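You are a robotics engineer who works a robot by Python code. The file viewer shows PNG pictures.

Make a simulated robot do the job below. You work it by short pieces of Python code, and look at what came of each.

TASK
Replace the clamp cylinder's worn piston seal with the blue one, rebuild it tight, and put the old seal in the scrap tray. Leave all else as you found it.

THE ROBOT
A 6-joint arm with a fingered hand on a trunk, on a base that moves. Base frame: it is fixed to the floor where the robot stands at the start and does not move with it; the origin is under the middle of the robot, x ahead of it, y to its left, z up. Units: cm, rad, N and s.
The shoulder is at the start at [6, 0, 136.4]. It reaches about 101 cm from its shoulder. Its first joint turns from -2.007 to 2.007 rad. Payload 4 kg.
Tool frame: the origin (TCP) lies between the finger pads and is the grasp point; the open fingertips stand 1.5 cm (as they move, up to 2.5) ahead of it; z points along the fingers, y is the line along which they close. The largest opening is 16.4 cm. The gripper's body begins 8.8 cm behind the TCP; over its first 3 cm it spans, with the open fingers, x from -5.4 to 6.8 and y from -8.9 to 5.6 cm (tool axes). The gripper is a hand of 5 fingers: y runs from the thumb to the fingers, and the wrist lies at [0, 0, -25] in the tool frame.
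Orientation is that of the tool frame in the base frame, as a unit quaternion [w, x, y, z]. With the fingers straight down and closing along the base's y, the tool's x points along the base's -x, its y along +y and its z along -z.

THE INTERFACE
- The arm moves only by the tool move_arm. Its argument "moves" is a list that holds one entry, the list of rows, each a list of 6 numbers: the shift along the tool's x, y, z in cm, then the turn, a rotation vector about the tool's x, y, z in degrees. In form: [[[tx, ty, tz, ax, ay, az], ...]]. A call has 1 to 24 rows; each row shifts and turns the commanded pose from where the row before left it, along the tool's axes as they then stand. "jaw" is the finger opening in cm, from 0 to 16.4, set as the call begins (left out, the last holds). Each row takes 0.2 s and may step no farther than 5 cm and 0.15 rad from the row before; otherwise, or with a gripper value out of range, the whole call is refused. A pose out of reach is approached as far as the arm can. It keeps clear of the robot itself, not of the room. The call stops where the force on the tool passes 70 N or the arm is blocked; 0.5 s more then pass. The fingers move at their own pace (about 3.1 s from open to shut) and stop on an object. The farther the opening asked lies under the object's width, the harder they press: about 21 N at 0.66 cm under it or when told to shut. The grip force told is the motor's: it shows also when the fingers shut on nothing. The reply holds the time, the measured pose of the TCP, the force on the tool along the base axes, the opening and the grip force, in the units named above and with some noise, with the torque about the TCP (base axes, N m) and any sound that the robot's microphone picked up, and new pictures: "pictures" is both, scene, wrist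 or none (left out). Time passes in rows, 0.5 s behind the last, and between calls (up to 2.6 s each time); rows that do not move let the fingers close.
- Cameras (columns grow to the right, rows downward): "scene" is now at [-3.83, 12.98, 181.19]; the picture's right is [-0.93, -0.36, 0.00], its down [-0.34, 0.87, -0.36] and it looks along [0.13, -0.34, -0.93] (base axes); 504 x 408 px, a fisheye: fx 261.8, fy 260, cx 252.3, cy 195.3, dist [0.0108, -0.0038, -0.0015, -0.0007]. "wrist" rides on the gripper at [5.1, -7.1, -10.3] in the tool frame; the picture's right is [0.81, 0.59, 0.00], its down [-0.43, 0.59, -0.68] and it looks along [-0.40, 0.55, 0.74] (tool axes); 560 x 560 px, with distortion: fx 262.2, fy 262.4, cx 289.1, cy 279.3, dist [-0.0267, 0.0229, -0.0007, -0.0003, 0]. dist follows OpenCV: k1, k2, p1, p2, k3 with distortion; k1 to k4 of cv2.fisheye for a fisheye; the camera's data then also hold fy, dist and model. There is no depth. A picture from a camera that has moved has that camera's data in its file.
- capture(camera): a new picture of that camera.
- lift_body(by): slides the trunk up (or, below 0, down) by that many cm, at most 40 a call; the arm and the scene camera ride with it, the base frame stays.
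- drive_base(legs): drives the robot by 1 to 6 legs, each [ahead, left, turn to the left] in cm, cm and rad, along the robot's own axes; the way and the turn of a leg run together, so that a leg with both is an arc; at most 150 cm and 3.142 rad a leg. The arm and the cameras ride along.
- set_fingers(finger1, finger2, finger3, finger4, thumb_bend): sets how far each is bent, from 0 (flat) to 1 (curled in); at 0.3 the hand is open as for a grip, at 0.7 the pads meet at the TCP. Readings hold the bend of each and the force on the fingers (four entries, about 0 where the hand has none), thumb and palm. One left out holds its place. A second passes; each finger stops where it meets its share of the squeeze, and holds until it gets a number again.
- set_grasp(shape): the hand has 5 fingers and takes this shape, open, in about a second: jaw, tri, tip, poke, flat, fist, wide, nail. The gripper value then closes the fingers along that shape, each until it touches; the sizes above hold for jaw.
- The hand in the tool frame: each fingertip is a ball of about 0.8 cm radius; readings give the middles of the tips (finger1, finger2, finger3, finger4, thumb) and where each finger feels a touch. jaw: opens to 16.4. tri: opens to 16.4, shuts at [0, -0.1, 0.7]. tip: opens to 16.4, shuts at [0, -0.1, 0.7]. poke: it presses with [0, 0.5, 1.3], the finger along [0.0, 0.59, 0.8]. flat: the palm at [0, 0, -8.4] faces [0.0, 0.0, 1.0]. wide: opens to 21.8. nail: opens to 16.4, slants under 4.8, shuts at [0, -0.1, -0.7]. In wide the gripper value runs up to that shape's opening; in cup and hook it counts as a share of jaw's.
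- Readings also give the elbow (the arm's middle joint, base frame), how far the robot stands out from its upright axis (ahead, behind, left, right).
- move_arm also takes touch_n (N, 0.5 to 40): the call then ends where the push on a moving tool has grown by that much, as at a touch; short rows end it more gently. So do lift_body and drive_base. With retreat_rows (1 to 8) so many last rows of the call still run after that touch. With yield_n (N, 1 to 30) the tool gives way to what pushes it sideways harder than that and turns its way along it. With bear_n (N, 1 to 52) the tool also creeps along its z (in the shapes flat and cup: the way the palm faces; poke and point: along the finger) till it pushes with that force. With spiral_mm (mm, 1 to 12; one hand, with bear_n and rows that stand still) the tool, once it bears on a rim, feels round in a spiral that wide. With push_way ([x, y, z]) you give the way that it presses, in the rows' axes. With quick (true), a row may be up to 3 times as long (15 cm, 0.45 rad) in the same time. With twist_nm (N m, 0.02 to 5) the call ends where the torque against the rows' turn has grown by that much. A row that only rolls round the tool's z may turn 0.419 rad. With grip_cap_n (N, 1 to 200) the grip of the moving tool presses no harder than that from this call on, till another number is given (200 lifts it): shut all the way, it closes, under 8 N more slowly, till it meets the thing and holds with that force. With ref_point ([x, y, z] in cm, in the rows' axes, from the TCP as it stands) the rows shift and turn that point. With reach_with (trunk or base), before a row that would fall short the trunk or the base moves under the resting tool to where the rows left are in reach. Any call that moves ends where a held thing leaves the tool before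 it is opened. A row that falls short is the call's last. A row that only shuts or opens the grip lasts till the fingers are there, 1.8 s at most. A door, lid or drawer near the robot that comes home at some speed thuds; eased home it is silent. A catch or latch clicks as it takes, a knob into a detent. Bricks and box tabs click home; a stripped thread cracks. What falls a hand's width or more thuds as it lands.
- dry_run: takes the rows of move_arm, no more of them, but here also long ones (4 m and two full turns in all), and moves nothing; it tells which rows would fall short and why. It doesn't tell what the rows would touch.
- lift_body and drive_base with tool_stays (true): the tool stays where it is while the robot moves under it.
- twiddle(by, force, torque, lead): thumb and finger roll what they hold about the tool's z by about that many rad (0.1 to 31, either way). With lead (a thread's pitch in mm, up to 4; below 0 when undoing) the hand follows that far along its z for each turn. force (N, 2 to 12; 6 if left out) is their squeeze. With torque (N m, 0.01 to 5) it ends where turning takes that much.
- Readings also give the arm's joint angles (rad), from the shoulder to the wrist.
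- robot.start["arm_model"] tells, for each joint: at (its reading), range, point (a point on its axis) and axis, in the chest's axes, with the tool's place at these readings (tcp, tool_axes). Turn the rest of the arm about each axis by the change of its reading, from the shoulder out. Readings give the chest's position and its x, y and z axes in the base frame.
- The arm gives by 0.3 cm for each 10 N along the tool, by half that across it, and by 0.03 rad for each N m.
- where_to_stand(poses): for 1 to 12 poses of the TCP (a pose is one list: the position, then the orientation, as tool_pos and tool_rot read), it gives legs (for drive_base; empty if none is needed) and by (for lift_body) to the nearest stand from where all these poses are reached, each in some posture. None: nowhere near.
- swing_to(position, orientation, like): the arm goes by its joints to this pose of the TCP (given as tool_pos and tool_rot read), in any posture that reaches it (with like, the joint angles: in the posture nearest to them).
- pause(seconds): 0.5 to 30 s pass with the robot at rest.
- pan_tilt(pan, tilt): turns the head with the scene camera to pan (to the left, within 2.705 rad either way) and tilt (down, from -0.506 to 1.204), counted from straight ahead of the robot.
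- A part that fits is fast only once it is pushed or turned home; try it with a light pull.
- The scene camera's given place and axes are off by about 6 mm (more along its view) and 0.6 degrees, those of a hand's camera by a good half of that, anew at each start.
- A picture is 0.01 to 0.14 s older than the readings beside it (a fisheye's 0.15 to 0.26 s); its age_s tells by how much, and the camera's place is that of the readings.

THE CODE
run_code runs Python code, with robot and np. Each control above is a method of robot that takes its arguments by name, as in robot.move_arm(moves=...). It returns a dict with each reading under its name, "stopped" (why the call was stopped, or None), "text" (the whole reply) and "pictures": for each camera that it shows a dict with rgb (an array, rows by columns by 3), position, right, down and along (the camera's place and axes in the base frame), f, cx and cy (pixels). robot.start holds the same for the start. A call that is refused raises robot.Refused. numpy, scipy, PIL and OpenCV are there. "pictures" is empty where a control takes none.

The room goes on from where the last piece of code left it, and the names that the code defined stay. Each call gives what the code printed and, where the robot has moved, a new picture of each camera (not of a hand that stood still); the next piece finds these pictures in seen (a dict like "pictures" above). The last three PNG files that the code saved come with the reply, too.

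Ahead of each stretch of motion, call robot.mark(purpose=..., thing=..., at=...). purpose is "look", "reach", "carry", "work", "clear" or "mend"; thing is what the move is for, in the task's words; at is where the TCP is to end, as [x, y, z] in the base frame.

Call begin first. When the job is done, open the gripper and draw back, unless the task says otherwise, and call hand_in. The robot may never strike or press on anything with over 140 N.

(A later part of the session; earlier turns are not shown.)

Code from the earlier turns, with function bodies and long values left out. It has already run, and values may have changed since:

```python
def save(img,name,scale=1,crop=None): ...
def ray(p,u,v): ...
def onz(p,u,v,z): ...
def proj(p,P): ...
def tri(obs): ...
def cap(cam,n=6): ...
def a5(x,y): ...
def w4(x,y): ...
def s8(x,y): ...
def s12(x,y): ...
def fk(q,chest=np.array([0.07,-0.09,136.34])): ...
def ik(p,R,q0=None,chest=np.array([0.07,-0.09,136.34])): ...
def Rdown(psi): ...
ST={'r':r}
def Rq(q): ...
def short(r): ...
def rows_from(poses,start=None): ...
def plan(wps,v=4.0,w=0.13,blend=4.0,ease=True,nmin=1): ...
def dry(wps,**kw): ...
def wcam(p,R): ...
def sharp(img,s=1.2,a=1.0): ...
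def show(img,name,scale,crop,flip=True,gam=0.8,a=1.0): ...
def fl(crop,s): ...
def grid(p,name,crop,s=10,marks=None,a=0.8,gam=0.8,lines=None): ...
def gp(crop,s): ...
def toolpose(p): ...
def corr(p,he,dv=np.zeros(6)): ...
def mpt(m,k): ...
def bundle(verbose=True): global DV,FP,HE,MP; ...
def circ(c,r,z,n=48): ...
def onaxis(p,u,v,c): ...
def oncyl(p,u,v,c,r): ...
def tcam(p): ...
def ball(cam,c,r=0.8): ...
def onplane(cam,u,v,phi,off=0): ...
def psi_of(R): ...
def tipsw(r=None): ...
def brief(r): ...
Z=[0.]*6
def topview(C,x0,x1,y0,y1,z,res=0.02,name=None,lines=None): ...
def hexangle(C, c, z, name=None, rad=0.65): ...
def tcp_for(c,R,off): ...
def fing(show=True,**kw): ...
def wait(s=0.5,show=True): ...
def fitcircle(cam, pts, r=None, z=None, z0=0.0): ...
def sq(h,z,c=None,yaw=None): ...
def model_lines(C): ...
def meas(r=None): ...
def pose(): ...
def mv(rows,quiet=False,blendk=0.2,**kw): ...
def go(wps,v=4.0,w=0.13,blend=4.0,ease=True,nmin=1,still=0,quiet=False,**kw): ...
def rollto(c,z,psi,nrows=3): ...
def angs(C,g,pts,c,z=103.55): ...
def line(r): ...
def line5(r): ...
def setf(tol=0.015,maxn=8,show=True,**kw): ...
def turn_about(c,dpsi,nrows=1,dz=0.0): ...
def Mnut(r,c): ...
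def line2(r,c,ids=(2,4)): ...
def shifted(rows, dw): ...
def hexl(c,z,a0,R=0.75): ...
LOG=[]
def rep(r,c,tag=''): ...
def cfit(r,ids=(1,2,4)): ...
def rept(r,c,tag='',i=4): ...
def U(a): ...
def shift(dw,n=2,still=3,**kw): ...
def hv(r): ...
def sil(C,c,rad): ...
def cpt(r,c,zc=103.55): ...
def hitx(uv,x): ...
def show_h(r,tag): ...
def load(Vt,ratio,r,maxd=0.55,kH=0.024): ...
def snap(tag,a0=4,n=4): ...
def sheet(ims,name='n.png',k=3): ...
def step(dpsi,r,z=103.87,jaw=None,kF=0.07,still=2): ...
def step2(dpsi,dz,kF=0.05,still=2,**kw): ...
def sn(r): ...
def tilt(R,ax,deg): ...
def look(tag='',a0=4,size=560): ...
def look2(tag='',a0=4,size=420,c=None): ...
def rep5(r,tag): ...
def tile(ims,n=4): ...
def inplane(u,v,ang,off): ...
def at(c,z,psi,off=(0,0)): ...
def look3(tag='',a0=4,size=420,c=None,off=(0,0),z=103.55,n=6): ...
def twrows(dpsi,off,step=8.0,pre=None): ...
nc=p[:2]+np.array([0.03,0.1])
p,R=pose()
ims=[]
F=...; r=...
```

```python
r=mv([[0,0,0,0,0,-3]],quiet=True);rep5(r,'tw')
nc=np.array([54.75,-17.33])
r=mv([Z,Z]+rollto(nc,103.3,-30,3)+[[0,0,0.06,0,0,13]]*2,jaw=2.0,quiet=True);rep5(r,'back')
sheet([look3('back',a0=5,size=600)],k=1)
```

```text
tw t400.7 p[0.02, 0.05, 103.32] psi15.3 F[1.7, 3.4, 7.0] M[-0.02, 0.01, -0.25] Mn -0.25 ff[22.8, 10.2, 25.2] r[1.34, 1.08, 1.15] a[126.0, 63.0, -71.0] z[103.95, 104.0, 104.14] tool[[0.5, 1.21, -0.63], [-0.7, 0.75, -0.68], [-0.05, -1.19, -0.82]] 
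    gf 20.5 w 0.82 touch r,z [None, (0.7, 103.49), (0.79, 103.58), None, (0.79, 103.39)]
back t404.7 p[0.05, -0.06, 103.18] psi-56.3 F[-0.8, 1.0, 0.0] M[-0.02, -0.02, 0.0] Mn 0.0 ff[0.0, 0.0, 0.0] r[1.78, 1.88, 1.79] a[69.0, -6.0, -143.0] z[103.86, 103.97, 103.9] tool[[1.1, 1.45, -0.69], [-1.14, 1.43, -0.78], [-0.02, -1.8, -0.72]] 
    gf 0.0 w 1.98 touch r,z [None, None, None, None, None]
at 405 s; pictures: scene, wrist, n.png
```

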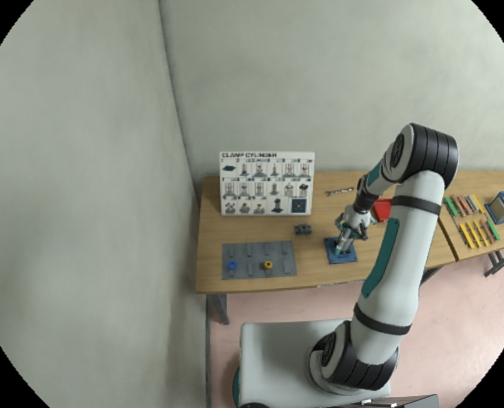

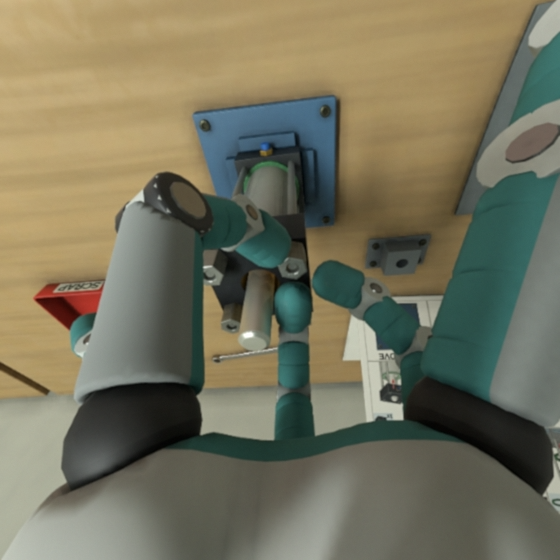

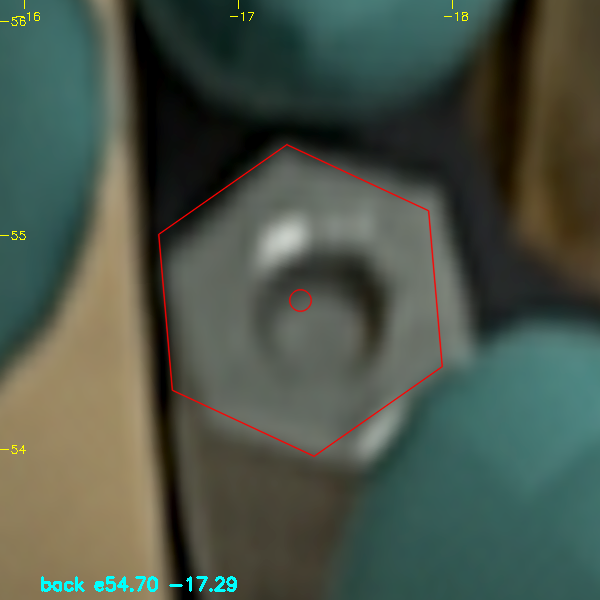

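```python
p,R=pose();nc=p[:2]+np.array([-0.03,-0.06]);print(nc)
r=mv([list(R.T@np.array([-0.03,-0.06,-0.1]))+[0,0,0]]+[Z]*6,jaw=0.0,quiet=True);rad,zz,F=rep5(r,'grip')
for i in range(3):
    if r['grasp_force']>15: break
    r=mv([Z]*2,quiet=True);rad,zz,F=rep5(r,'grip')
ims=[]
for a in (28,14,14,14):
    if r['stopped'] or r['grip_width']<0.6 or np.hypot(*F[:2])>5: break
    r=mv([[0,0,0,0,0,-a/2]]*2,quiet=True);rad,zz,F=rep5(r,'tw');ims.append(look3('tw',a0=14))
sheet(ims,k=4)
```

```text
[ 54.73  -17.402]
grip t406.6 p[-0.01, 0.02, 103.17] psi-56.1 F[0.4, -0.0, 1.0] M[-0.03, -0.02, 0.01] Mn 0.01 ff[5.6, 5.0, 7.5] r[1.28, 1.27, 1.17] a[72.0, -4.0, -148.0] z[103.92, 104.01, 103.99] tool[[0.77, 1.0, -0.75], [-0.81, 1.0, -0.84], [0.01, -1.17, -0.82]] 
    gf 12.5 w 0.93 touch r,z [None, (0.77, 103.3), (0.66, 103.36), None, (0.73, 103.35)]
grip t407.5 p[-0.01, 0.02, 103.18] psi-56.1 F[0.7, -0.4, 1.3] M[-0.02, 0.03, -0.01] Mn -0.01 ff[9.2, 9.0, 13.8] r[1.28, 1.27, 1.17] a[72.0, -4.0, -148.0] z[103.93, 104.02, 104.0] tool[[0.77, 1.0, -0.75], [-0.81, 1.0, -0.84], [0.01, -1.17, -0.82]] 
    gf 19.2 w 0.92 touch r,z [None, (0.77, 103.41), (0.79, 103.27), None, (0.71, 103.35)]
tw t408.5 p[-0.14, 0.03, 103.16] psi-27.8 F[-0.6, -0.1, 3.0] M[0.0, -0.04, -0.14] Mn -0.14 ff[11.5, 12.6, 20.6] r[1.33, 1.22, 1.22] a[93.0, 18.0, -125.0] z[104.04, 103.91, 103.98] tool[[0.53, 1.18, -0.88], [-1.0, 0.91, -0.75], [0.01, -1.17, -0.82]] 
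    gf 21.0 w 0.91 touch r,z [None, (0.86, 103.39), (0.8, 103.27), None, (0.75, 103.36)]
tw t409.3 p[-0.1, -0.09, 103.36] psi-14.0 F[0.3, -0.1, 4.4] M[0.02, -0.04, -0.13] Mn -0.13 ff[12.6, 12.9, 20.2] r[1.17, 1.07, 1.28] a[111.0, 33.0, -108.0] z[104.17, 104.11, 104.18] tool[[0.6, 1.06, -0.81], [-0.81, 0.89, -0.75], [0.01, -1.17, -0.82]] 
    gf 21.4 w 0.89 touch r,z [None, (0.77, 103.47), (0.78, 103.56), None, (0.7, 103.47)]
tw t410.2 p[0.07, 0.12, 103.25] psi-0.2 F[2.1, -0.3, 4.6] M[0.0, 0.03, -0.14] Mn -0.143 ff[16.6, 9.7, 20.2] r[1.41, 1.37, 1.05] a[111.0, 51.0, -87.0] z[104.04, 104.12, 104.07] tool[[0.58, 1.19, -0.79], [-0.79, 0.95, -0.87], [0.01, -1.17, -0.82]] 
    gf 21.3 w 0.9 touch r,z [None, (0.89, 103.41), (0.7, 103.37), None, (0.78, 103.31)]
tw t411.0 p[0.13, 0.12, 103.27] psi13.8 F[2.5, 3.2, 5.4] M[0.01, 0.03, -0.18] Mn -0.179 ff[20.0, 9.3, 21.3] r[1.48, 1.26, 1.09] a[122.0, 65.0, -68.0] z[104.04, 104.03, 104.09] tool[[0.61, 1.32, -0.77], [-0.64, 0.89, -0.77], [0.01, -1.17, -0.82]] 
    gf 20.7 w 0.93 touch r,z [None, (0.78, 103.35), (0.71, 103.56), None, (0.74, 103.53)]
at 411 s; pictures: scene, wrist, n.png
```

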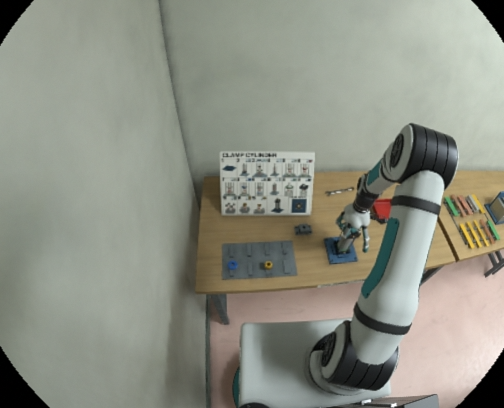

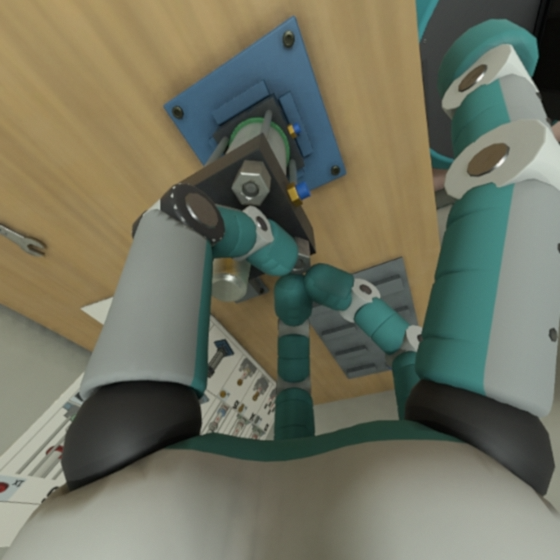

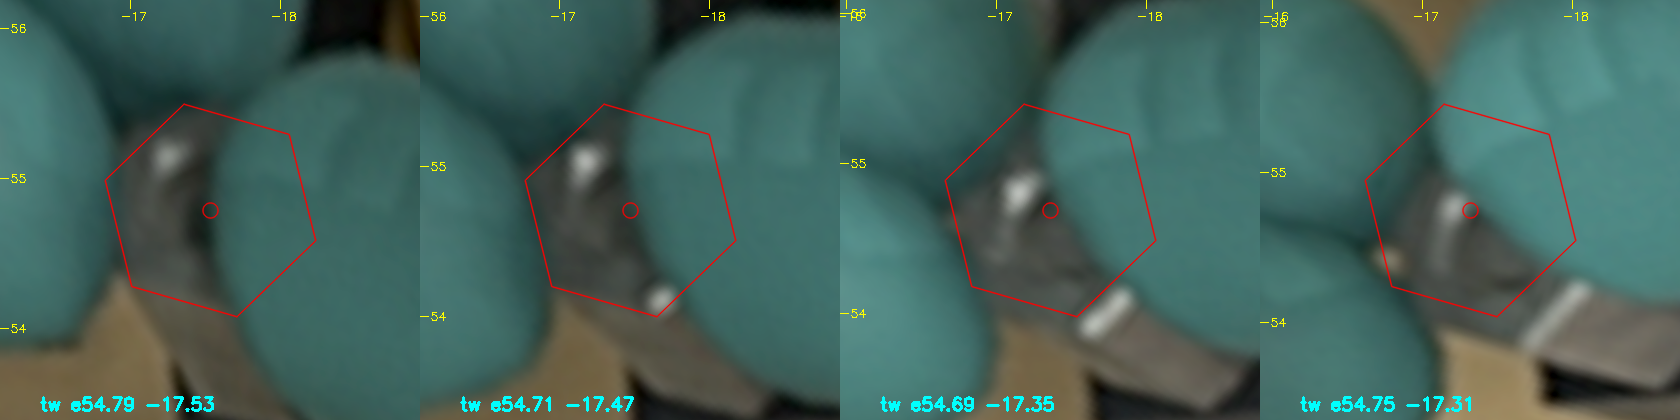

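```python
for i,l in enumerate(LOG):
    r=l[1] if isinstance(l[1],dict) else None
    if r is None or r['shape']!='nail' or not r.get('touch'): continue
    t=np.array(r['fingertips']);T=r['touch'];out=[]
    for j,a in ((1,54),(2,126),(4,270)):
        if T[j] is None: out.append(None);continue
        e=U(a)[:2];nn=np.array([-e[1],e[0]]);w=np.array(T[j])
        out.append('tip r%.2f s%+.2f | touch r%.2f s%+.2f dz%.2f N%4.1f'%(t[j,:2]@e,t[j,:2]@nn,w[:2]@e,w[:2]@nn,w[2]-t[j,2],r['finger forces'][j]))
    print('%6.1f Mz%+.2f'%(psi_of(Rq(r['tool_rot'])),r['moment'][2]),*out,sep='   ')
```

```text
-53.8 Mz-0.03   tip r1.18 s+0.02 | touch r0.67 s+0.04 dz0.61 N 5.8   tip r1.25 s+0.07 | touch r0.72 s-0.05 dz0.63 N 4.3   tip r1.20 s-0.01 | touch r0.74 s-0.07 dz0.79 N 9.0
 -53.8 Mz+0.01   None   tip r1.48 s-0.01 | touch r3.60 s-0.07 dz0.38 N 0.7   None
 -53.8 Mz-0.01   tip r1.19 s+0.05 | touch r0.74 s+0.02 dz0.52 N 3.2   tip r1.28 s-0.04 | touch r0.67 s+0.05 dz0.36 N 3.8   tip r1.32 s-0.03 | touch r0.71 s-0.13 dz0.51 N 4.9
 -40.2 Mz-0.04   tip r1.19 s+0.05 | touch r0.58 s+0.21 dz0.50 N 4.3   tip r1.19 s+0.15 | touch r0.62 s+0.14 dz0.42 N 6.0   tip r1.32 s-0.03 | touch r0.86 s-0.15 dz0.58 N 8.3
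 -26.2 Mz-0.08   tip r1.27 s+0.16 | touch r0.72 s-0.11 dz0.76 N10.1   tip r1.19 s+0.15 | touch r0.59 s+0.26 dz0.55 N 9.4   tip r1.32 s-0.03 | touch r0.74 s-0.06 dz0.66 N16.1
 -12.4 Mz-0.13   tip r1.27 s+0.31 | touch r0.67 s-0.17 dz0.48 N15.0   tip r1.11 s+0.15 | touch r0.69 s-0.31 dz0.62 N11.7   tip r1.32 s-0.03 | touch r0.67 s+0.12 dz0.60 N21.9
   0.7 Mz-0.10   tip r1.27 s+0.31 | touch r0.79 s-0.03 dz0.65 N17.8   tip r1.06 s+0.32 | touch r0.56 s-0.17 dz0.80 N11.1   tip r1.19 s-0.05 | touch r0.66 s+0.32 dz0.68 N20.9
   6.9 Mz-0.19   tip r1.27 s+0.31 | touch r0.79 s-0.05 dz0.66 N20.1   tip r1.02 s+0.13 | touch r0.65 s-0.25 dz0.50 N11.1   tip r1.19 s-0.05 | touch r0.76 s-0.04 dz0.71 N23.4
  12.4 Mz-0.19   tip r1.27 s+0.31 | touch r0.82 s-0.04 dz0.54 N21.2   tip r1.02 s+0.13 | touch r0.65 s-0.35 dz0.51 N10.9   tip r1.19 s-0.05 | touch r0.68 s+0.10 dz0.75 N23.7
  15.3 Mz-0.25   tip r1.27 s+0.31 | touch r0.70 s-0.05 dz0.46 N22.8   tip r1.02 s+0.13 | touch r0.73 s-0.30 dz0.42 N10.2   tip r1.19 s-0.05 | touch r0.79 s+0.01 dz0.75 N25.2
 -56.1 Mz+0.01   tip r1.26 s-0.04 | touch r0.77 s-0.04 dz0.62 N 5.6   tip r1.29 s+0.07 | touch r0.63 s-0.21 dz0.65 N 5.0   tip r1.17 s+0.01 | touch r0.70 s+0.22 dz0.64 N 7.5
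 -56.1 Mz-0.01   tip r1.26 s-0.04 | touch r0.77 s-0.04 dz0.52 N 9.2   tip r1.29 s+0.07 | touch r0.74 s-0.28 dz0.75 N 9.0   tip r1.17 s+0.01 | touch r0.66 s+0.27 dz0.65 N13.8
 -27.8 Mz-0.14   tip r1.27 s+0.26 | touch r0.80 s+0.33 dz0.65 N11.5   tip r1.32 s+0.27 | touch r0.80 s+0.04 dz0.64 N12.6   tip r1.17 s+0.01 | touch r0.74 s-0.13 dz0.62 N20.6
 -14.0 Mz-0.13   tip r1.21 s+0.14 | touch r0.76 s-0.14 dz0.70 N12.6   tip r1.20 s+0.13 | touch r0.74 s+0.25 dz0.55 N12.9   tip r1.17 s+0.01 | touch r0.70 s-0.03 dz0.71 N20.2
  -0.2 Mz-0.14   tip r1.30 s+0.23 | touch r0.89 s-0.08 dz0.63 N16.6   tip r1.23 s+0.08 | touch r0.59 s-0.38 dz0.75 N 9.7   tip r1.17 s+0.01 | touch r0.68 s+0.38 dz0.76 N20.2
  13.8 Mz-0.18   tip r1.43 s+0.28 | touch r0.78 s-0.05 dz0.69 N20.0   tip r1.10 s-0.01 | touch r0.63 s-0.33 dz0.48 N 9.3   tip r1.17 s+0.01 | touch r0.74 s+0.08 dz0.56 N21.3
at 411 s; pictures: none, as the robot has not moved
```

```python
r=mv([Z,Z,[0,0,0,0,0,-3],Z],quiet=True,bear_n=13);rad,zz,F=rep5(r,'bear')
ims=[look3('bear',a0=14)]
nc=np.array([54.74,-17.36])
r=mv([Z,[0,0,-0.15,0,0,0]]+rollto(nc,103.3,-30,3)[0:0],jaw=2.0,quiet=True);ST['cmd']=meas(r)
r=mv(rollto(nc,103.3,-50,3)+[[0,0,0.05,0,0,12]],quiet=True);rep5(r,'back')
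ims.append(look3('back',a0=14))
sheet(ims,k=2)
```

```text
bear t412.1 p[0.15, 0.11, 103.22] psi17.2 F[0.2, 2.1, 10.3] M[0.03, 0.06, 0.11] Mn 0.113 ff[14.4, 12.8, 20.4] r[1.21, 1.17, 1.04] a[147.0, 73.0, -60.0] z[104.03, 104.13, 104.08] tool[[0.96, 0.86, -0.81], [-0.48, 0.9, -0.91], [-0.05, -1.08, -0.86]] 
    gf 21.0 w 0.91 touch r,z [None, (0.77, 103.21), (0.56, 103.44), None, (0.69, 103.39)]
back t415.1 p[-0.1, -0.01, 103.29] psi-62.3 F[-0.3, 1.1, -0.2] M[-0.02, -0.01, -0.02] Mn -0.021 ff[0.0, 0.0, 0.1] r[1.71, 1.64, 1.92] a[69.0, -6.0, -153.0] z[104.14, 104.07, 104.07] tool[[1.09, 1.39, -0.84], [-0.95, 1.46, -0.77], [0.0, -1.82, -0.79]] 
    gf 0.0 w 2.05 touch r,z [None, None, None, None, None]
at 415 s; pictures: scene, wrist, n.png
```

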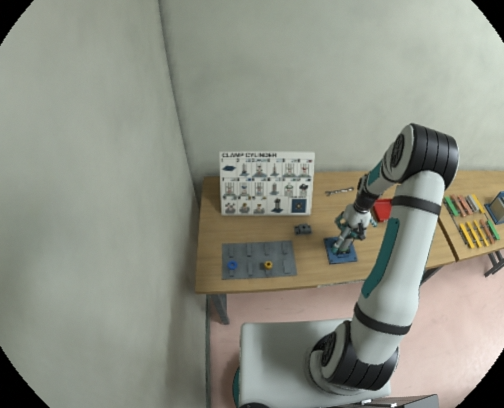

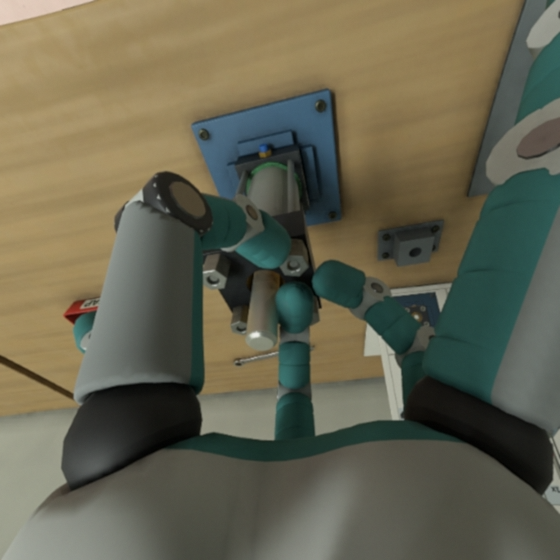

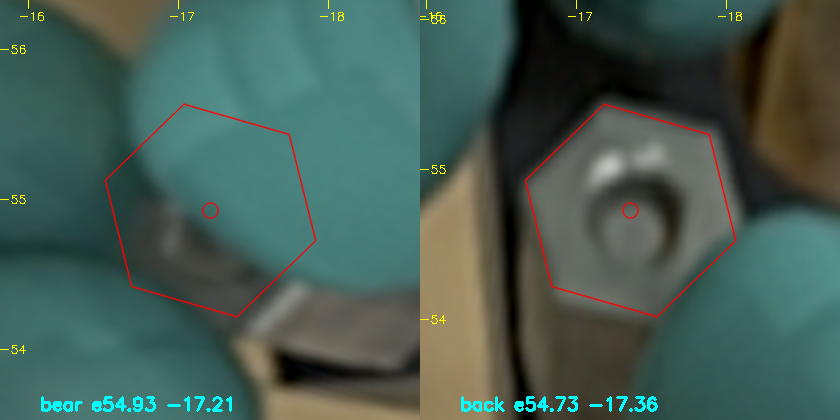

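```python
r=mv([[0,0,0.12,0,0,0]]+[Z]*9,jaw=0.0,quiet=True);rad,zz,F=rep5(r,'grip')
ims=[]
for a in (20,10,16,16):
    if r['stopped'] or r['grip_width']<0.6 or np.hypot(*F[:2])>6: break
    r=mv([[0,0,0,0,0,-a/2]]*2,quiet=True,bear_n=12);rad,zz,F=rep5(r,'tw');ims.append(look3('tw',a0=15))
sheet(ims,k=4)
```

```text
grip t417.6 p[-0.11, -0.03, 103.28] psi-62.0 F[-0.7, -0.6, 2.2] M[0.01, 0.01, -0.03] Mn -0.03 ff[8.2, 7.0, 13.9] r[1.2, 1.0, 1.44] a[63.0, -11.0, -155.0] z[104.03, 104.04, 104.07] tool[[0.66, 1.1, -0.74], [-0.66, 0.89, -0.76], [0.04, -1.32, -0.79]] 
    gf 16.5 w 0.85 touch r,z [None, (0.73, 103.26), (0.65, 103.39), None, (0.8, 103.26)]
tw t418.5 p[0.07, 0.06, 103.2] psi-42.3 F[-2.2, 0.8, 11.2] M[-0.01, 0.0, -0.15] Mn -0.148 ff[13.4, 13.5, 23.7] r[1.32, 1.23, 1.23] a[73.0, 5.0, -134.0] z[104.03, 103.96, 103.99] tool[[0.57, 1.11, -0.83], [-0.82, 0.82, -0.76], [0.04, -1.32, -0.79]] 
    gf 20.7 w 0.91 touch r,z [None, (0.7, 103.25), (0.63, 103.32), None, (0.78, 103.4)]
tw t419.3 p[0.06, 0.03, 103.19] psi-32.4 F[-1.7, 1.0, 11.5] M[0.03, 0.01, -0.18] Mn -0.179 ff[14.5, 13.7, 25.8] r[1.28, 1.24, 1.26] a[82.0, 10.0, -123.0] z[104.02, 103.96, 103.98] tool[[0.57, 1.11, -0.83], [-0.88, 0.78, -0.77], [0.04, -1.32, -0.79]] 
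    gf 20.8 w 0.91 touch r,z [None, (0.67, 103.3), (0.53, 103.28), None, (0.76, 103.39)]
tw t420.2 p[0.14, 0.0, 103.1] psi-16.2 F[-1.9, 0.1, 11.0] M[0.01, 0.04, -0.16] Mn -0.16 ff[17.1, 11.7, 23.3] r[1.23, 1.15, 1.29] a[100.0, 29.0, -102.0] z[103.89, 103.91, 103.88] tool[[0.67, 1.07, -0.78], [-0.68, 0.78, -0.8], [0.04, -1.32, -0.79]] 
    gf 21.2 w 0.91 touch r,z [None, (0.88, 103.18), (0.57, 103.38), None, (0.91, 103.29)]
tw t421.0 p[0.26, 0.13, 103.06] psi-0.3 F[0.3, 3.1, 11.4] M[0.01, 0.05, -0.15] Mn -0.142 ff[20.8, 11.6, 21.3] r[1.25, 1.27, 1.21] a[106.0, 48.0, -78.0] z[103.83, 104.03, 103.76] tool[[0.61, 1.07, -0.77], [-0.59, 0.82, -0.96], [0.0, -1.31, -0.71]] 
    gf 20.9 w 0.9 touch r,z [None, (0.87, 103.11), (0.56, 103.26), None, (0.99, 103.08)]
at 421 s; pictures: scene, wrist, n.png
```

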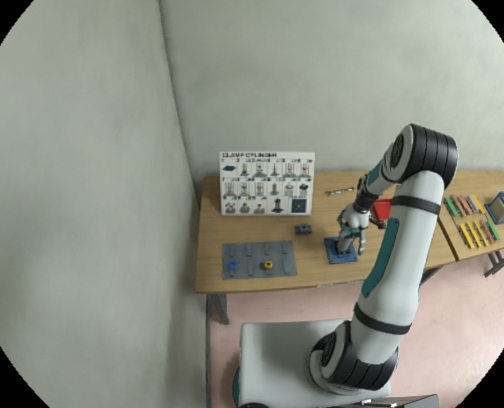

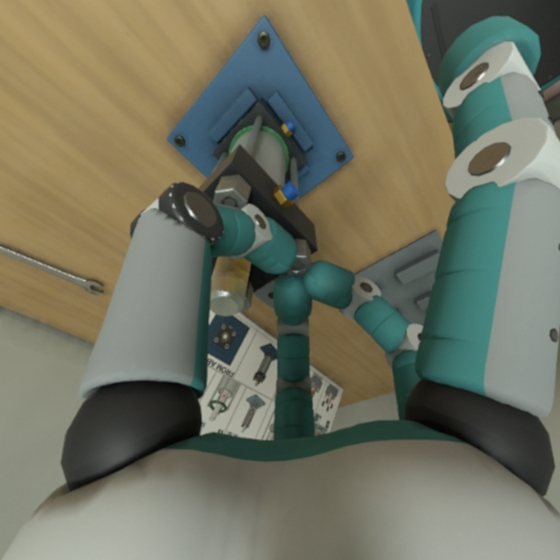

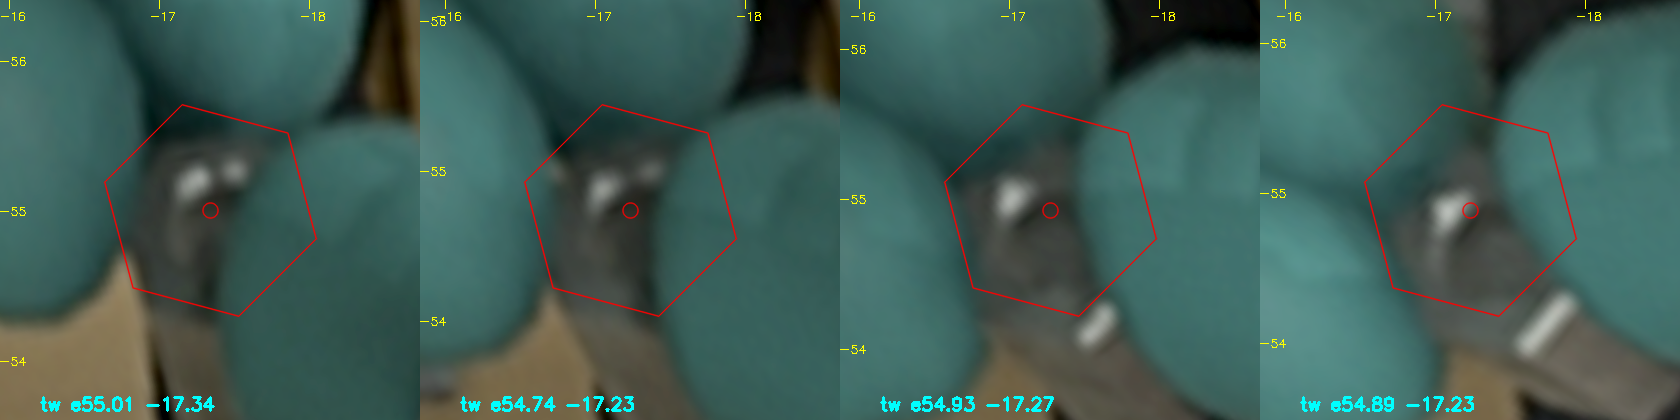

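```python
robot.mark(purpose='clear',thing='near-left nut',at=[54.74,-17.36,107.3])
ST['cmd']=meas()
r=mv([[0,0,-0.15,0,0,2],[0,0,-0.2,0,0,6]],jaw=2.1,quiet=True);rep5(r,'open')
c0=np.array([54.74,-17.36]);nc=np.array([59.27,-21.38])
robot.mark(purpose='reach',thing='far-right nut',at=[nc[0],nc[1],103.25])
r=go([at(c0,107.5,-25),at((c0+nc)/2,107.9,-55),at(nc,107.5,-85),at(nc,104.2,-93),at(nc,103.3,-95)],v=1.5,w=0.145,blend=0.8,quiet=True,still=1);rep5(r,'down')
sheet([look3('down',a0=-8)],k=1)
```

```text
open t421.9 p[0.03, -0.05, 102.95] psi-8.1 F[0.5, 0.7, -0.3] M[-0.04, 0.01, -0.01] Mn -0.01 ff[0.0, 0.2, 0.4] r[1.44, 1.27, 1.53] a[111.0, 43.0, -100.0] z[103.64, 103.87, 103.74] tool[[0.74, 1.3, -0.69], [-0.77, 1.03, -0.91], [0.07, -1.48, -0.8]] 
    gf 0.0 w 1.35 touch r,z [None, None, None, None, (3.86, 103.34)]
down t425.1 p[-0.07, -0.04, 103.13] psi-94.6 F[0.2, -1.0, 1.5] M[0.03, 0.06, 0.02] Mn 0.021 ff[0.0, 0.0, 0.5] r[1.88, 1.79, 1.97] a[32.0, -43.0, 176.0] z[103.78, 103.97, 103.89] tool[[1.15, 1.58, -0.66], [-1.06, 1.47, -0.84], [0.02, -1.91, -0.76]] 
    gf 0.1 w 2.14 touch r,z [None, None, None, None, (3.55, 103.51)]
at 425 s; pictures: scene, wrist, n.png
```

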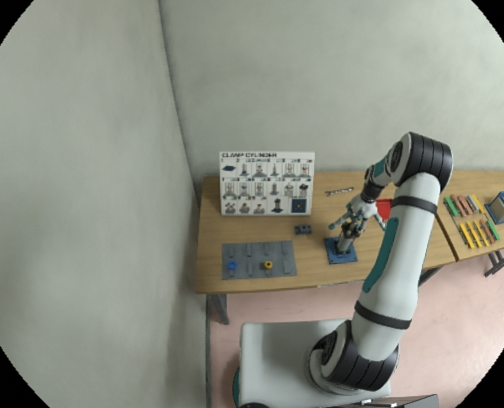

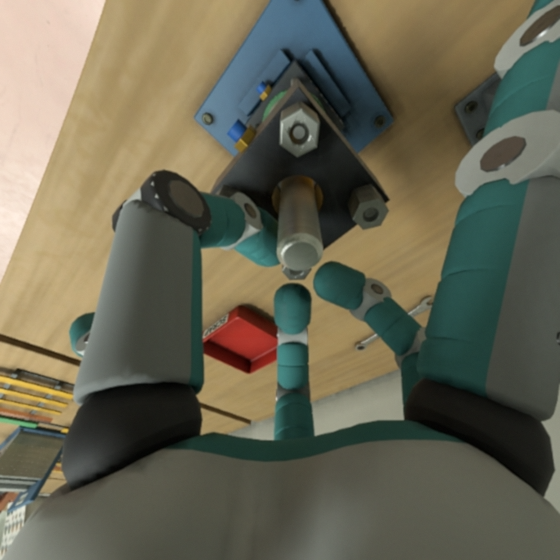

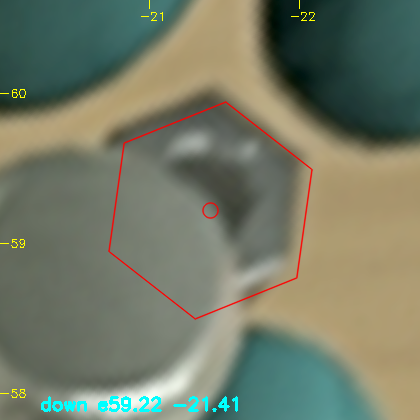

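```python
robot.mark(purpose='work',thing='far-right nut (undo)',at=[nc[0],nc[1],103.25])
p,R=pose()
r=mv([list(R.T@np.array([0.07,0.05,0.03]))+[0,0,0]]+[Z]*10,jaw=0.0,quiet=True);rad,zz,F=rep5(r,'grip')
ims=[]
for a in (24,14,16,18):
    if r['stopped'] or r['grip_width']<0.6 or np.hypot(*F[:2])>6: break
    r=mv([[0,0,0,0,0,-a/2]]*2,quiet=True,bear_n=8);rad,zz,F=rep5(r,'tw');ims.append(look3('tw',a0=-8))
sheet(ims,k=4)
```

```text
grip t427.9 p[0.02, 0.05, 103.18] psi-94.6 F[-0.7, -0.1, 1.6] M[0.0, 0.02, -0.01] Mn -0.01 ff[12.5, 9.8, 19.7] r[1.25, 1.05, 1.19] a[30.0, -42.0, 172.0] z[103.89, 103.97, 103.83] tool[[0.66, 1.01, -0.72], [-0.7, 0.81, -0.79], [0.01, -1.21, -0.65]] 
    gf 20.6 w 0.81 touch r,z [None, (0.74, 103.31), (0.57, 103.32), None, (0.82, 103.32)]
tw t428.8 p[0.3, -0.06, 103.12] psi-70.7 F[1.1, 1.2, 8.9] M[-0.01, -0.09, -0.07] Mn -0.066 ff[13.9, 12.9, 19.9] r[1.53, 1.43, 0.96] a[32.0, -29.0, -152.0] z[103.9, 103.93, 103.77] tool[[0.5, 1.23, -0.78], [-0.91, 0.69, -0.8], [0.01, -1.21, -0.65]] 
    gf 21.4 w 0.8 touch r,z [None, (0.82, 103.19), (0.68, 103.22), None, (0.75, 103.33)]
tw t429.6 p[0.07, -0.05, 103.18] psi-56.9 F[0.4, -0.9, 7.3] M[0.01, -0.05, -0.15] Mn -0.15 ff[15.8, 12.7, 20.8] r[1.3, 1.31, 1.26] a[57.0, -23.0, -144.0] z[103.92, 103.96, 103.96] tool[[0.6, 1.16, -0.74], [-1.01, 0.69, -0.78], [0.02, -1.29, -0.78]] 
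    gf 20.8 w 0.84 touch r,z [None, (0.78, 103.27), (0.57, 103.31), None, (0.75, 103.37)]
tw t430.5 p[0.22, -0.15, 103.06] psi-40.9 F[3.1, -3.0, 8.6] M[0.04, 0.01, -0.14] Mn -0.142 ff[18.9, 13.6, 18.9] r[1.35, 1.3, 1.28] a[64.0, -8.0, -120.0] z[103.74, 103.9, 103.84] tool[[0.62, 1.27, -0.69], [-0.83, 0.67, -0.84], [0.02, -1.29, -0.78]] 
    gf 21.4 w 0.79 touch r,z [None, (0.87, 103.17), (0.51, 103.15), None, (0.77, 103.14)]
tw t431.4 p[0.37, -0.21, 103.08] psi-23.2 F[5.2, -2.4, 7.7] M[0.25, 0.05, -0.13] Mn -0.128 ff[28.1, 12.6, 14.6] r[1.38, 1.11, 1.24] a[79.0, -7.0, -90.0] z[103.84, 103.96, 103.87] tool[[0.71, 1.4, -0.75], [-0.65, 0.36, -0.88], [-0.07, -1.09, -0.8]] 
    gf 21.1 w 0.79 touch r,z [None, (0.95, 103.06), (0.26, 103.36), None, (0.76, 103.09)]
at 431 s; pictures: scene, wrist, n.png
```

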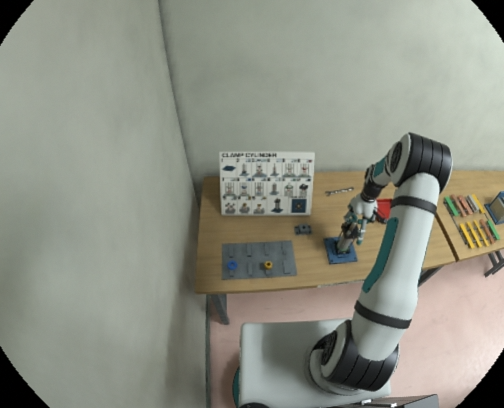

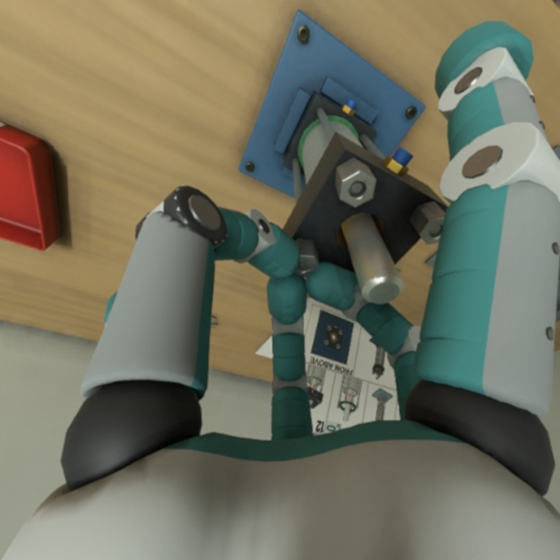

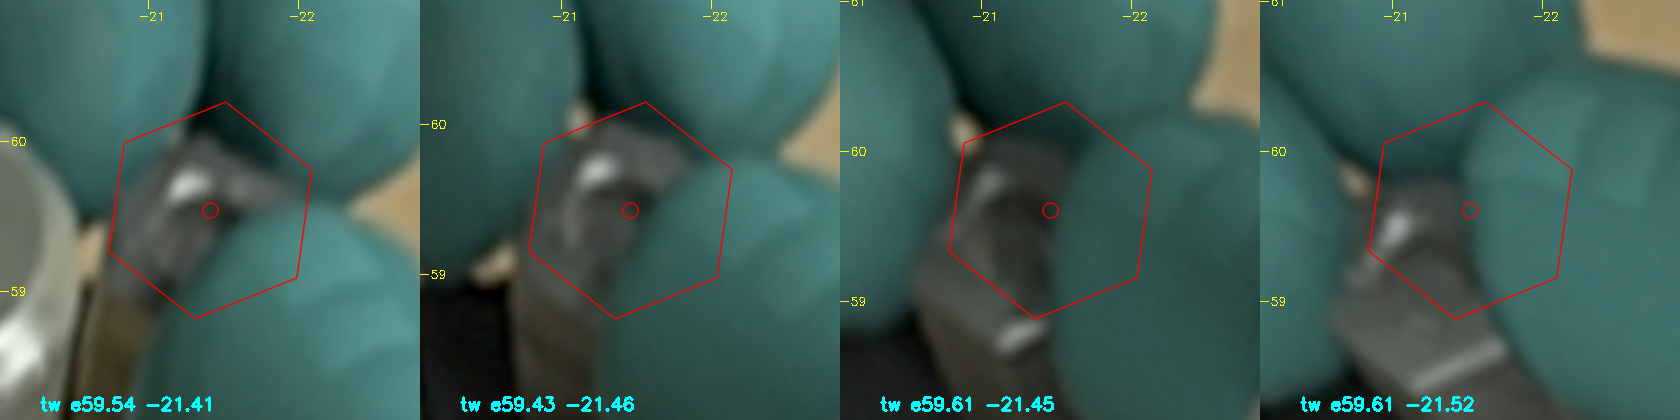

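```python
q=robot.capture(camera='wrist');print(q.keys());print(q.get('text'))
ST['cmd']=meas();p,R=pose()
r=mv([list(R.T@np.array([-0.15,0.1,0.05]))+[0,0,0]]*2+[Z]*2,jaw=2.2,quiet=True);rep5(r,'open')
sheet([look3('open',a0=-8)],k=1)
```

```text
dict_keys(['stopped', 'text', 'taken', 'pictures'])
taken
open t432.7 p[-0.28, 0.28, 102.99] psi-22.7 F[1.9, -1.5, 3.4] M[0.1, 0.05, 0.05] Mn 0.049 ff[3.1, 0.1, 0.0] r[2.67, 2.23, 1.74] a[110.0, 42.0, -124.0] z[103.84, 103.79, 103.77] tool[[1.45, 1.81, -0.84], [-1.32, 1.87, -0.79], [-0.03, -1.85, -0.79]] 
    gf 0.0 w 2.6 touch r,z [None, (3.76, 103.61), None, None, None]
at 433 s; pictures: scene, wrist, n.png
```

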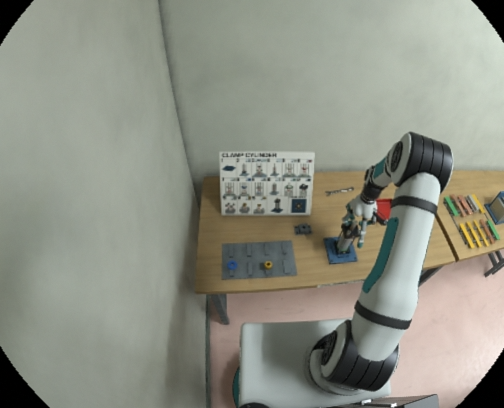

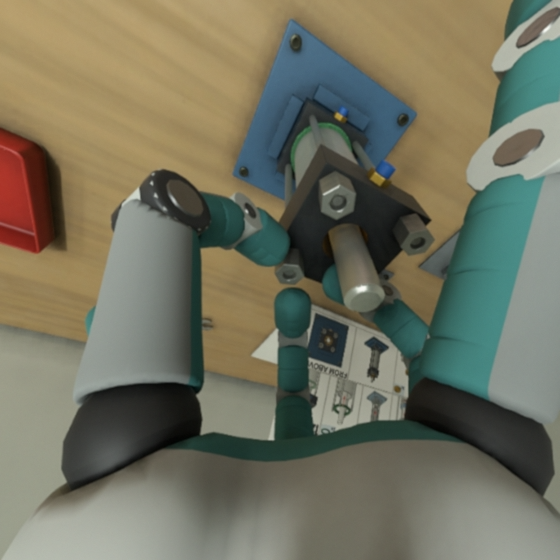

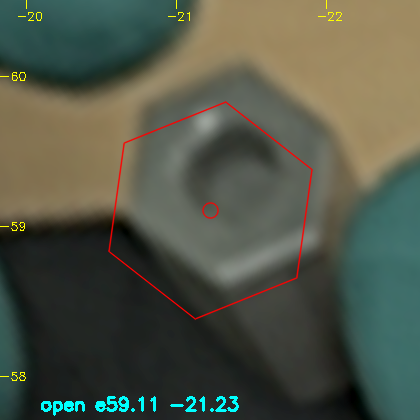

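```python
robot.mark(purpose='clear',thing='far-right nut',at=[59.25,-21.35,107.5])
ST['cmd']=meas();p,R=pose()
c0=np.array([59.27,-21.36]);nc=np.array([54.97,-21.67])
r=go([at(c0,103.9,-27)],v=0.5,w=0.14,quiet=True,jaw=2.1)
robot.mark(purpose='reach',thing='near-right nut',at=[nc[0],nc[1],103.25])
r=mv(rollto(c0,103.9,-80,3),quiet=True)
r=go([at(c0,107.6,-100),at((c0+nc)/2,107.9,-122),at(nc,107.5,-145),at(nc,104.2,-172),at(nc,103.35,-182)],v=1.5,w=0.145,blend=0.8,quiet=True,still=1);rep5(r,'down')
sheet([look3('down',a0=32)],k=1)
```

```text
down t438.1 p[0.09, 0.09, 103.31] psi177.9 F[-0.5, -0.2, 0.7] M[0.01, 0.02, 0.01] Mn 0.01 ff[0.0, 0.0, 0.0] r[1.87, 1.66, 1.94] a[-53.0, -125.0, 86.0] z[104.13, 104.02, 104.1] tool[[1.09, 1.55, -0.82], [-0.99, 1.49, -0.71], [-0.03, -1.85, -0.79]] 
    gf 0.0 w 2.12 touch r,z [None, None, None, None, None]
at 438 s; pictures: scene, wrist, n.png
```

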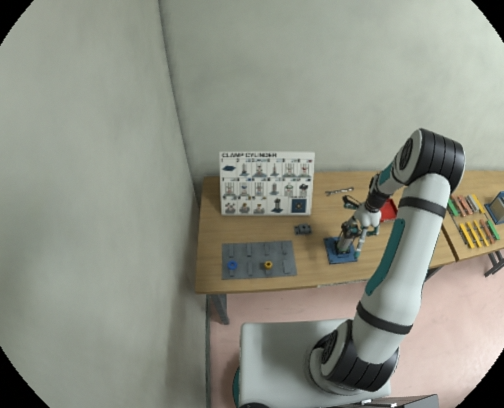

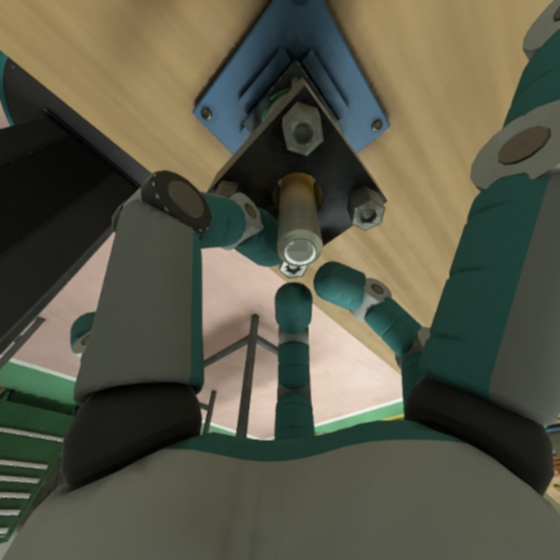

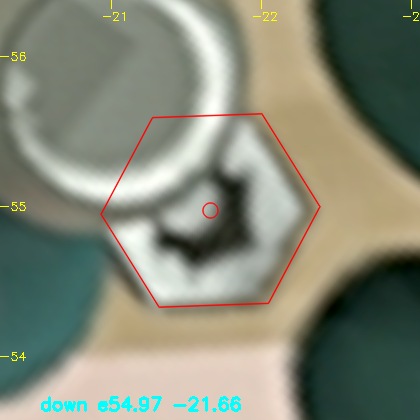

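```python
robot.mark(purpose='work',thing='near-right nut (undo)',at=[nc[0],nc[1],103.2])
p,R=pose()
r=mv([list(R.T@np.array([0.0,0.04,-0.15]))+[0,0,0]]+[Z]*10,jaw=0.0,quiet=True);rad,zz,F=rep5(r,'grip')
ims=[]
for i,a in enumerate((28,16,14,12)):
    if r['stopped'] or r['grip_width']<0.6 or np.hypot(*F[:2])>6: break
    r=mv([[0,0,0.04 if i==0 else 0,0,0,-a/4]]*4 if i==0 else [[0,0,0,0,0,-a/2]]*2,quiet=True);rad,zz,F=rep5(r,'tw');ims.append(look3('tw',a0=32))
sheet(ims,k=4)
```

```text
grip t440.4 p[0.04, 0.03, 103.17] psi178.1 F[0.2, -0.2, 2.4] M[-0.01, 0.03, -0.02] Mn -0.02 ff[3.2, 5.3, 5.3] r[1.16, 1.11, 1.39] a[-54.0, -125.0, 87.0] z[103.87, 103.91, 103.84] tool[[0.68, 0.94, -0.7], [-0.64, 0.97, -0.74], [-0.01, -1.36, -0.67]] 
    gf 4.8 w 0.79 touch r,z [None, (0.74, 103.43), (0.81, 103.37), None, (0.74, 103.41)]
tw t441.7 p[0.0, 0.0, 103.17] psi-154.0 F[-1.3, 1.5, 5.9] M[-0.02, 0.0, -0.04] Mn -0.04 ff[7.6, 6.5, 12.5] r[1.26, 1.24, 1.2] a[-34.0, -108.0, 120.0] z[103.87, 103.98, 103.87] tool[[0.63, 1.09, -0.7], [-0.87, 0.89, -0.81], [-0.08, -1.19, -0.7]] 
    gf 12.2 w 0.87 touch r,z [None, (0.72, 103.29), (0.76, 103.27), None, (0.71, 103.33)]
tw t442.6 p[0.01, 0.0, 103.19] psi-138.1 F[-1.1, 2.0, 7.9] M[-0.01, 0.02, -0.17] Mn -0.17 ff[11.3, 11.7, 21.8] r[1.21, 1.24, 1.19] a[-21.0, -92.0, 135.0] z[103.89, 104.0, 103.89] tool[[0.55, 1.07, -0.7], [-0.87, 0.89, -0.81], [-0.08, -1.19, -0.7]] 
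    gf 20.2 w 0.84 touch r,z [None, (0.73, 103.37), (0.74, 103.16), None, (0.69, 103.23)]
tw t443.5 p[0.06, 0.04, 103.25] psi-124.3 F[0.5, -0.5, 6.9] M[0.01, -0.05, -0.12] Mn -0.121 ff[15.7, 12.9, 21.9] r[1.26, 1.13, 1.17] a[-1.0, -74.0, 146.0] z[103.97, 103.91, 103.94] tool[[0.62, 1.04, -0.71], [-0.79, 0.85, -0.65], [-0.08, -1.19, -0.7]] 
    gf 21.4 w 0.83 touch r,z [None, (0.77, 103.42), (0.68, 103.24), None, (0.7, 103.47)]
tw t444.3 p[0.06, 0.03, 103.25] psi-112.2 F[1.2, 0.1, 7.9] M[0.0, 0.0, -0.1] Mn -0.1 ff[16.0, 12.3, 22.2] r[1.3, 1.22, 1.15] a[11.0, -54.0, 159.0] z[103.97, 103.98, 103.95] tool[[0.65, 1.05, -0.72], [-0.7, 1.0, -0.72], [-0.08, -1.19, -0.7]] 
    gf 21.4 w 0.83 touch r,z [None, (0.74, 103.38), (0.61, 103.31), None, (0.7, 103.49)]
at 444 s; pictures: scene, wrist, n.png
```

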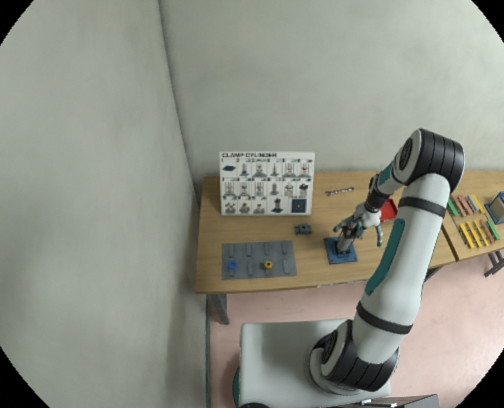

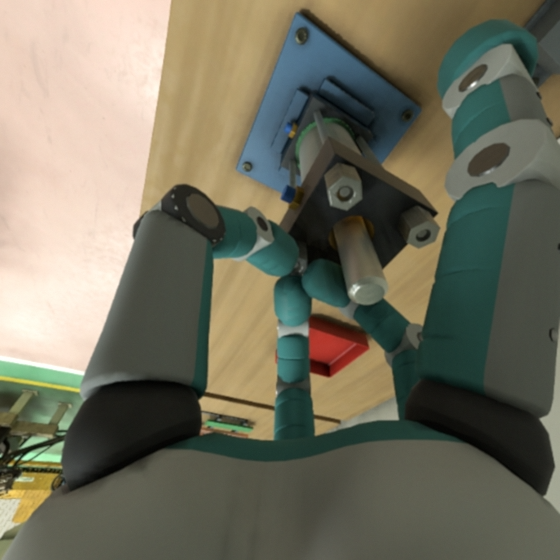

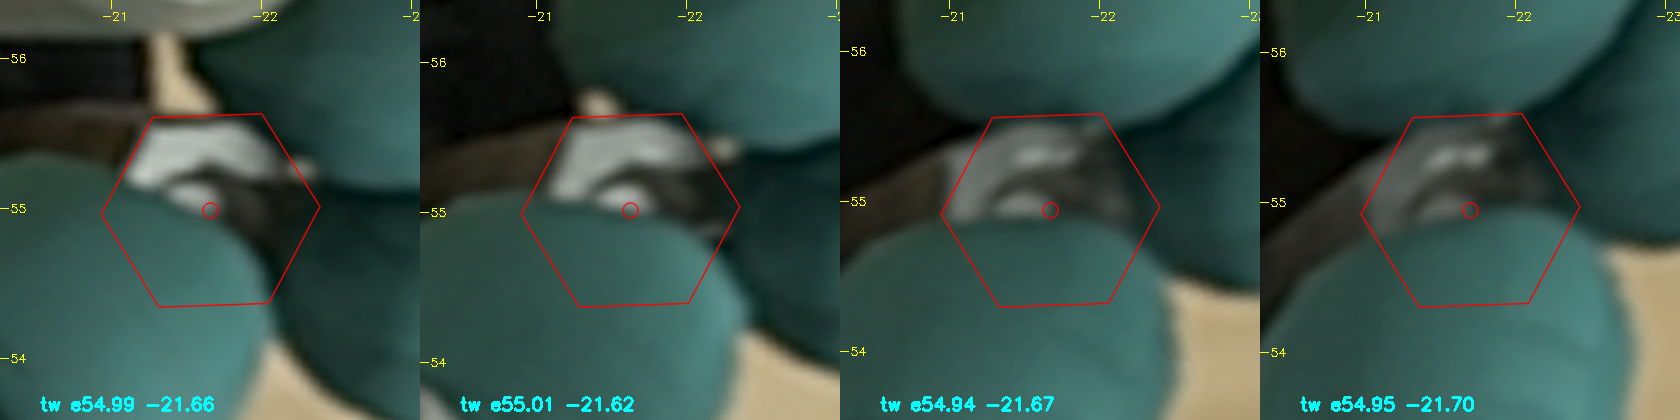

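```python
def roll(d,maxs=23.5):
    n=int(np.ceil(abs(d)/maxs));return [[0,0,0,0,0,-d/n] for i in range(n)]
def l3(r,tag=''):
    p,R=meas(r);t=np.array(r['fingertips'])[[1,2,4]];ff=np.array(r['finger forces'])[[1,2,4]];LOG.append((tag,r))
    print(f"{tag} t{r['time_s']} p{np.round(p-[nc[0],nc[1],0],2).tolist()} psi{psi_of(R):.0f} F{np.round(r.get('mean force',r['force']),1).tolist()} Mz{r['moment'][2]} w{r['grip_width']} gf{r['grasp_force']} ff{ff.tolist()} {r['stopped'] or ''}")
ims=[]
for k in range(2):
    r=mv([Z,Z]+roll(-72),jaw=1.65,quiet=True);l3(r,'back');ims.append(look3('back',a0=32))
    r=mv([Z]*(8 if k==0 else 4),jaw=0.3,quiet=True);l3(r,'grip')
    r=mv(roll(72),quiet=True);l3(r,'tw');ims.append(look3('tw',a0=32))
    if r['stopped'] or r['grip_width']<0.6: break
sheet(ims,k=4)
```

```text
back t447.2 p[-0.02, -0.05, 102.89] psi176 F[-0.2, -0.2, 3.3] Mz0.03 w1.69 gf0.1 ff[0.1, 0.1, 2.3] 
grip t449.5 p[-0.01, -0.02, 102.84] psi176 F[-0.1, 1.1, 1.6] Mz0.0 w0.82 gf20.7 ff[10.9, 10.4, 19.2] 
tw t450.7 p[0.03, -0.07, 102.91] psi-112 F[2.1, 0.5, 3.2] Mz-0.03 w0.76 gf21.1 ff[17.9, 10.4, 17.2] 
back t453.6 p[0.08, -0.11, 103.2] psi176 F[-2.5, -1.4, 6.5] Mz0.12 w1.7 gf0.0 ff[0.0, 0.1, 6.8] 
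grip t455.3 p[-0.05, -0.01, 103.02] psi176 F[-1.8, -0.6, 1.2] Mz-0.02 w0.0 gf20.9 ff[0.0, 0.0, 0.0] 
tw t456.6 p[-0.03, 0.0, 103.05] psi-112 F[-2.2, -1.8, -0.1] Mz0.02 w0.0 gf21.0 ff[0.0, 0.1, 0.0]
at 457 s; pictures: scene, wrist, n.png
```

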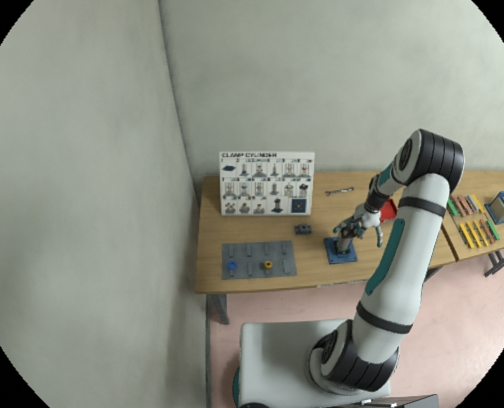

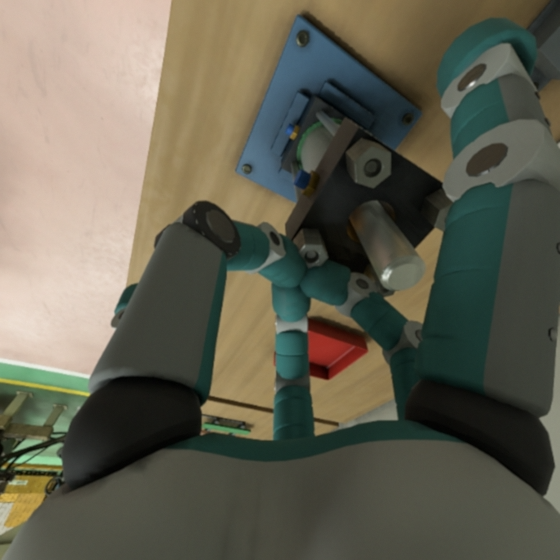

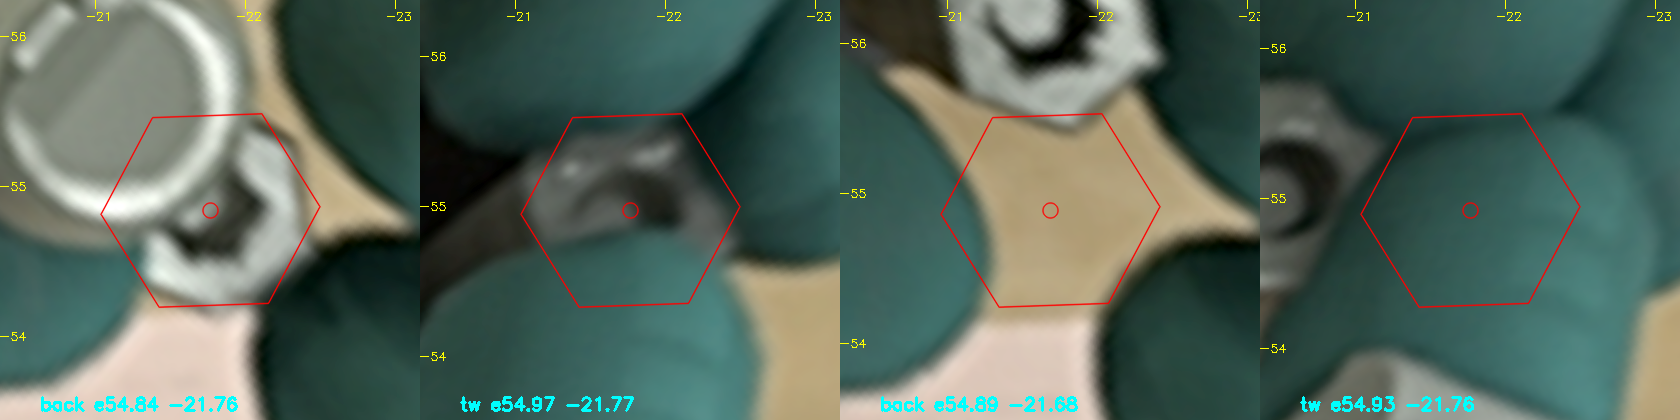

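```python
W=cap('wrist',12);C=corr(W,HE)
grid(C,'w.png',(220,60,470,350),s=4,gam=0.6,a=1.0,lines=model_lines(C))
for nm,uv,z in (('nr',(314,254),103.55),('fr',(372,168),103.55),('rod',(404,274),106.4)):
    print(nm,onz(C,*uv,z).round(2))
print(meas()[0],pose()[0],tipsw().round(2))
```

```text
nr [ 55.11 -20.35 103.55]
fr [ 54.6  -16.05 103.55]
rod [ 56.85 -17.71 106.4 ]
[ 54.94 -21.67 103.05] [ 54.96390324 -21.64446342 103.00910401] [[ 55.6  -12.33 102.51]
 [ 55.8  -21.34 104.02]
 [ 55.14 -22.29 103.81]
 [ 48.98 -28.87 102.61]
 [ 54.53 -21.55 103.99]]
at 457 s; pictures: w.png
```

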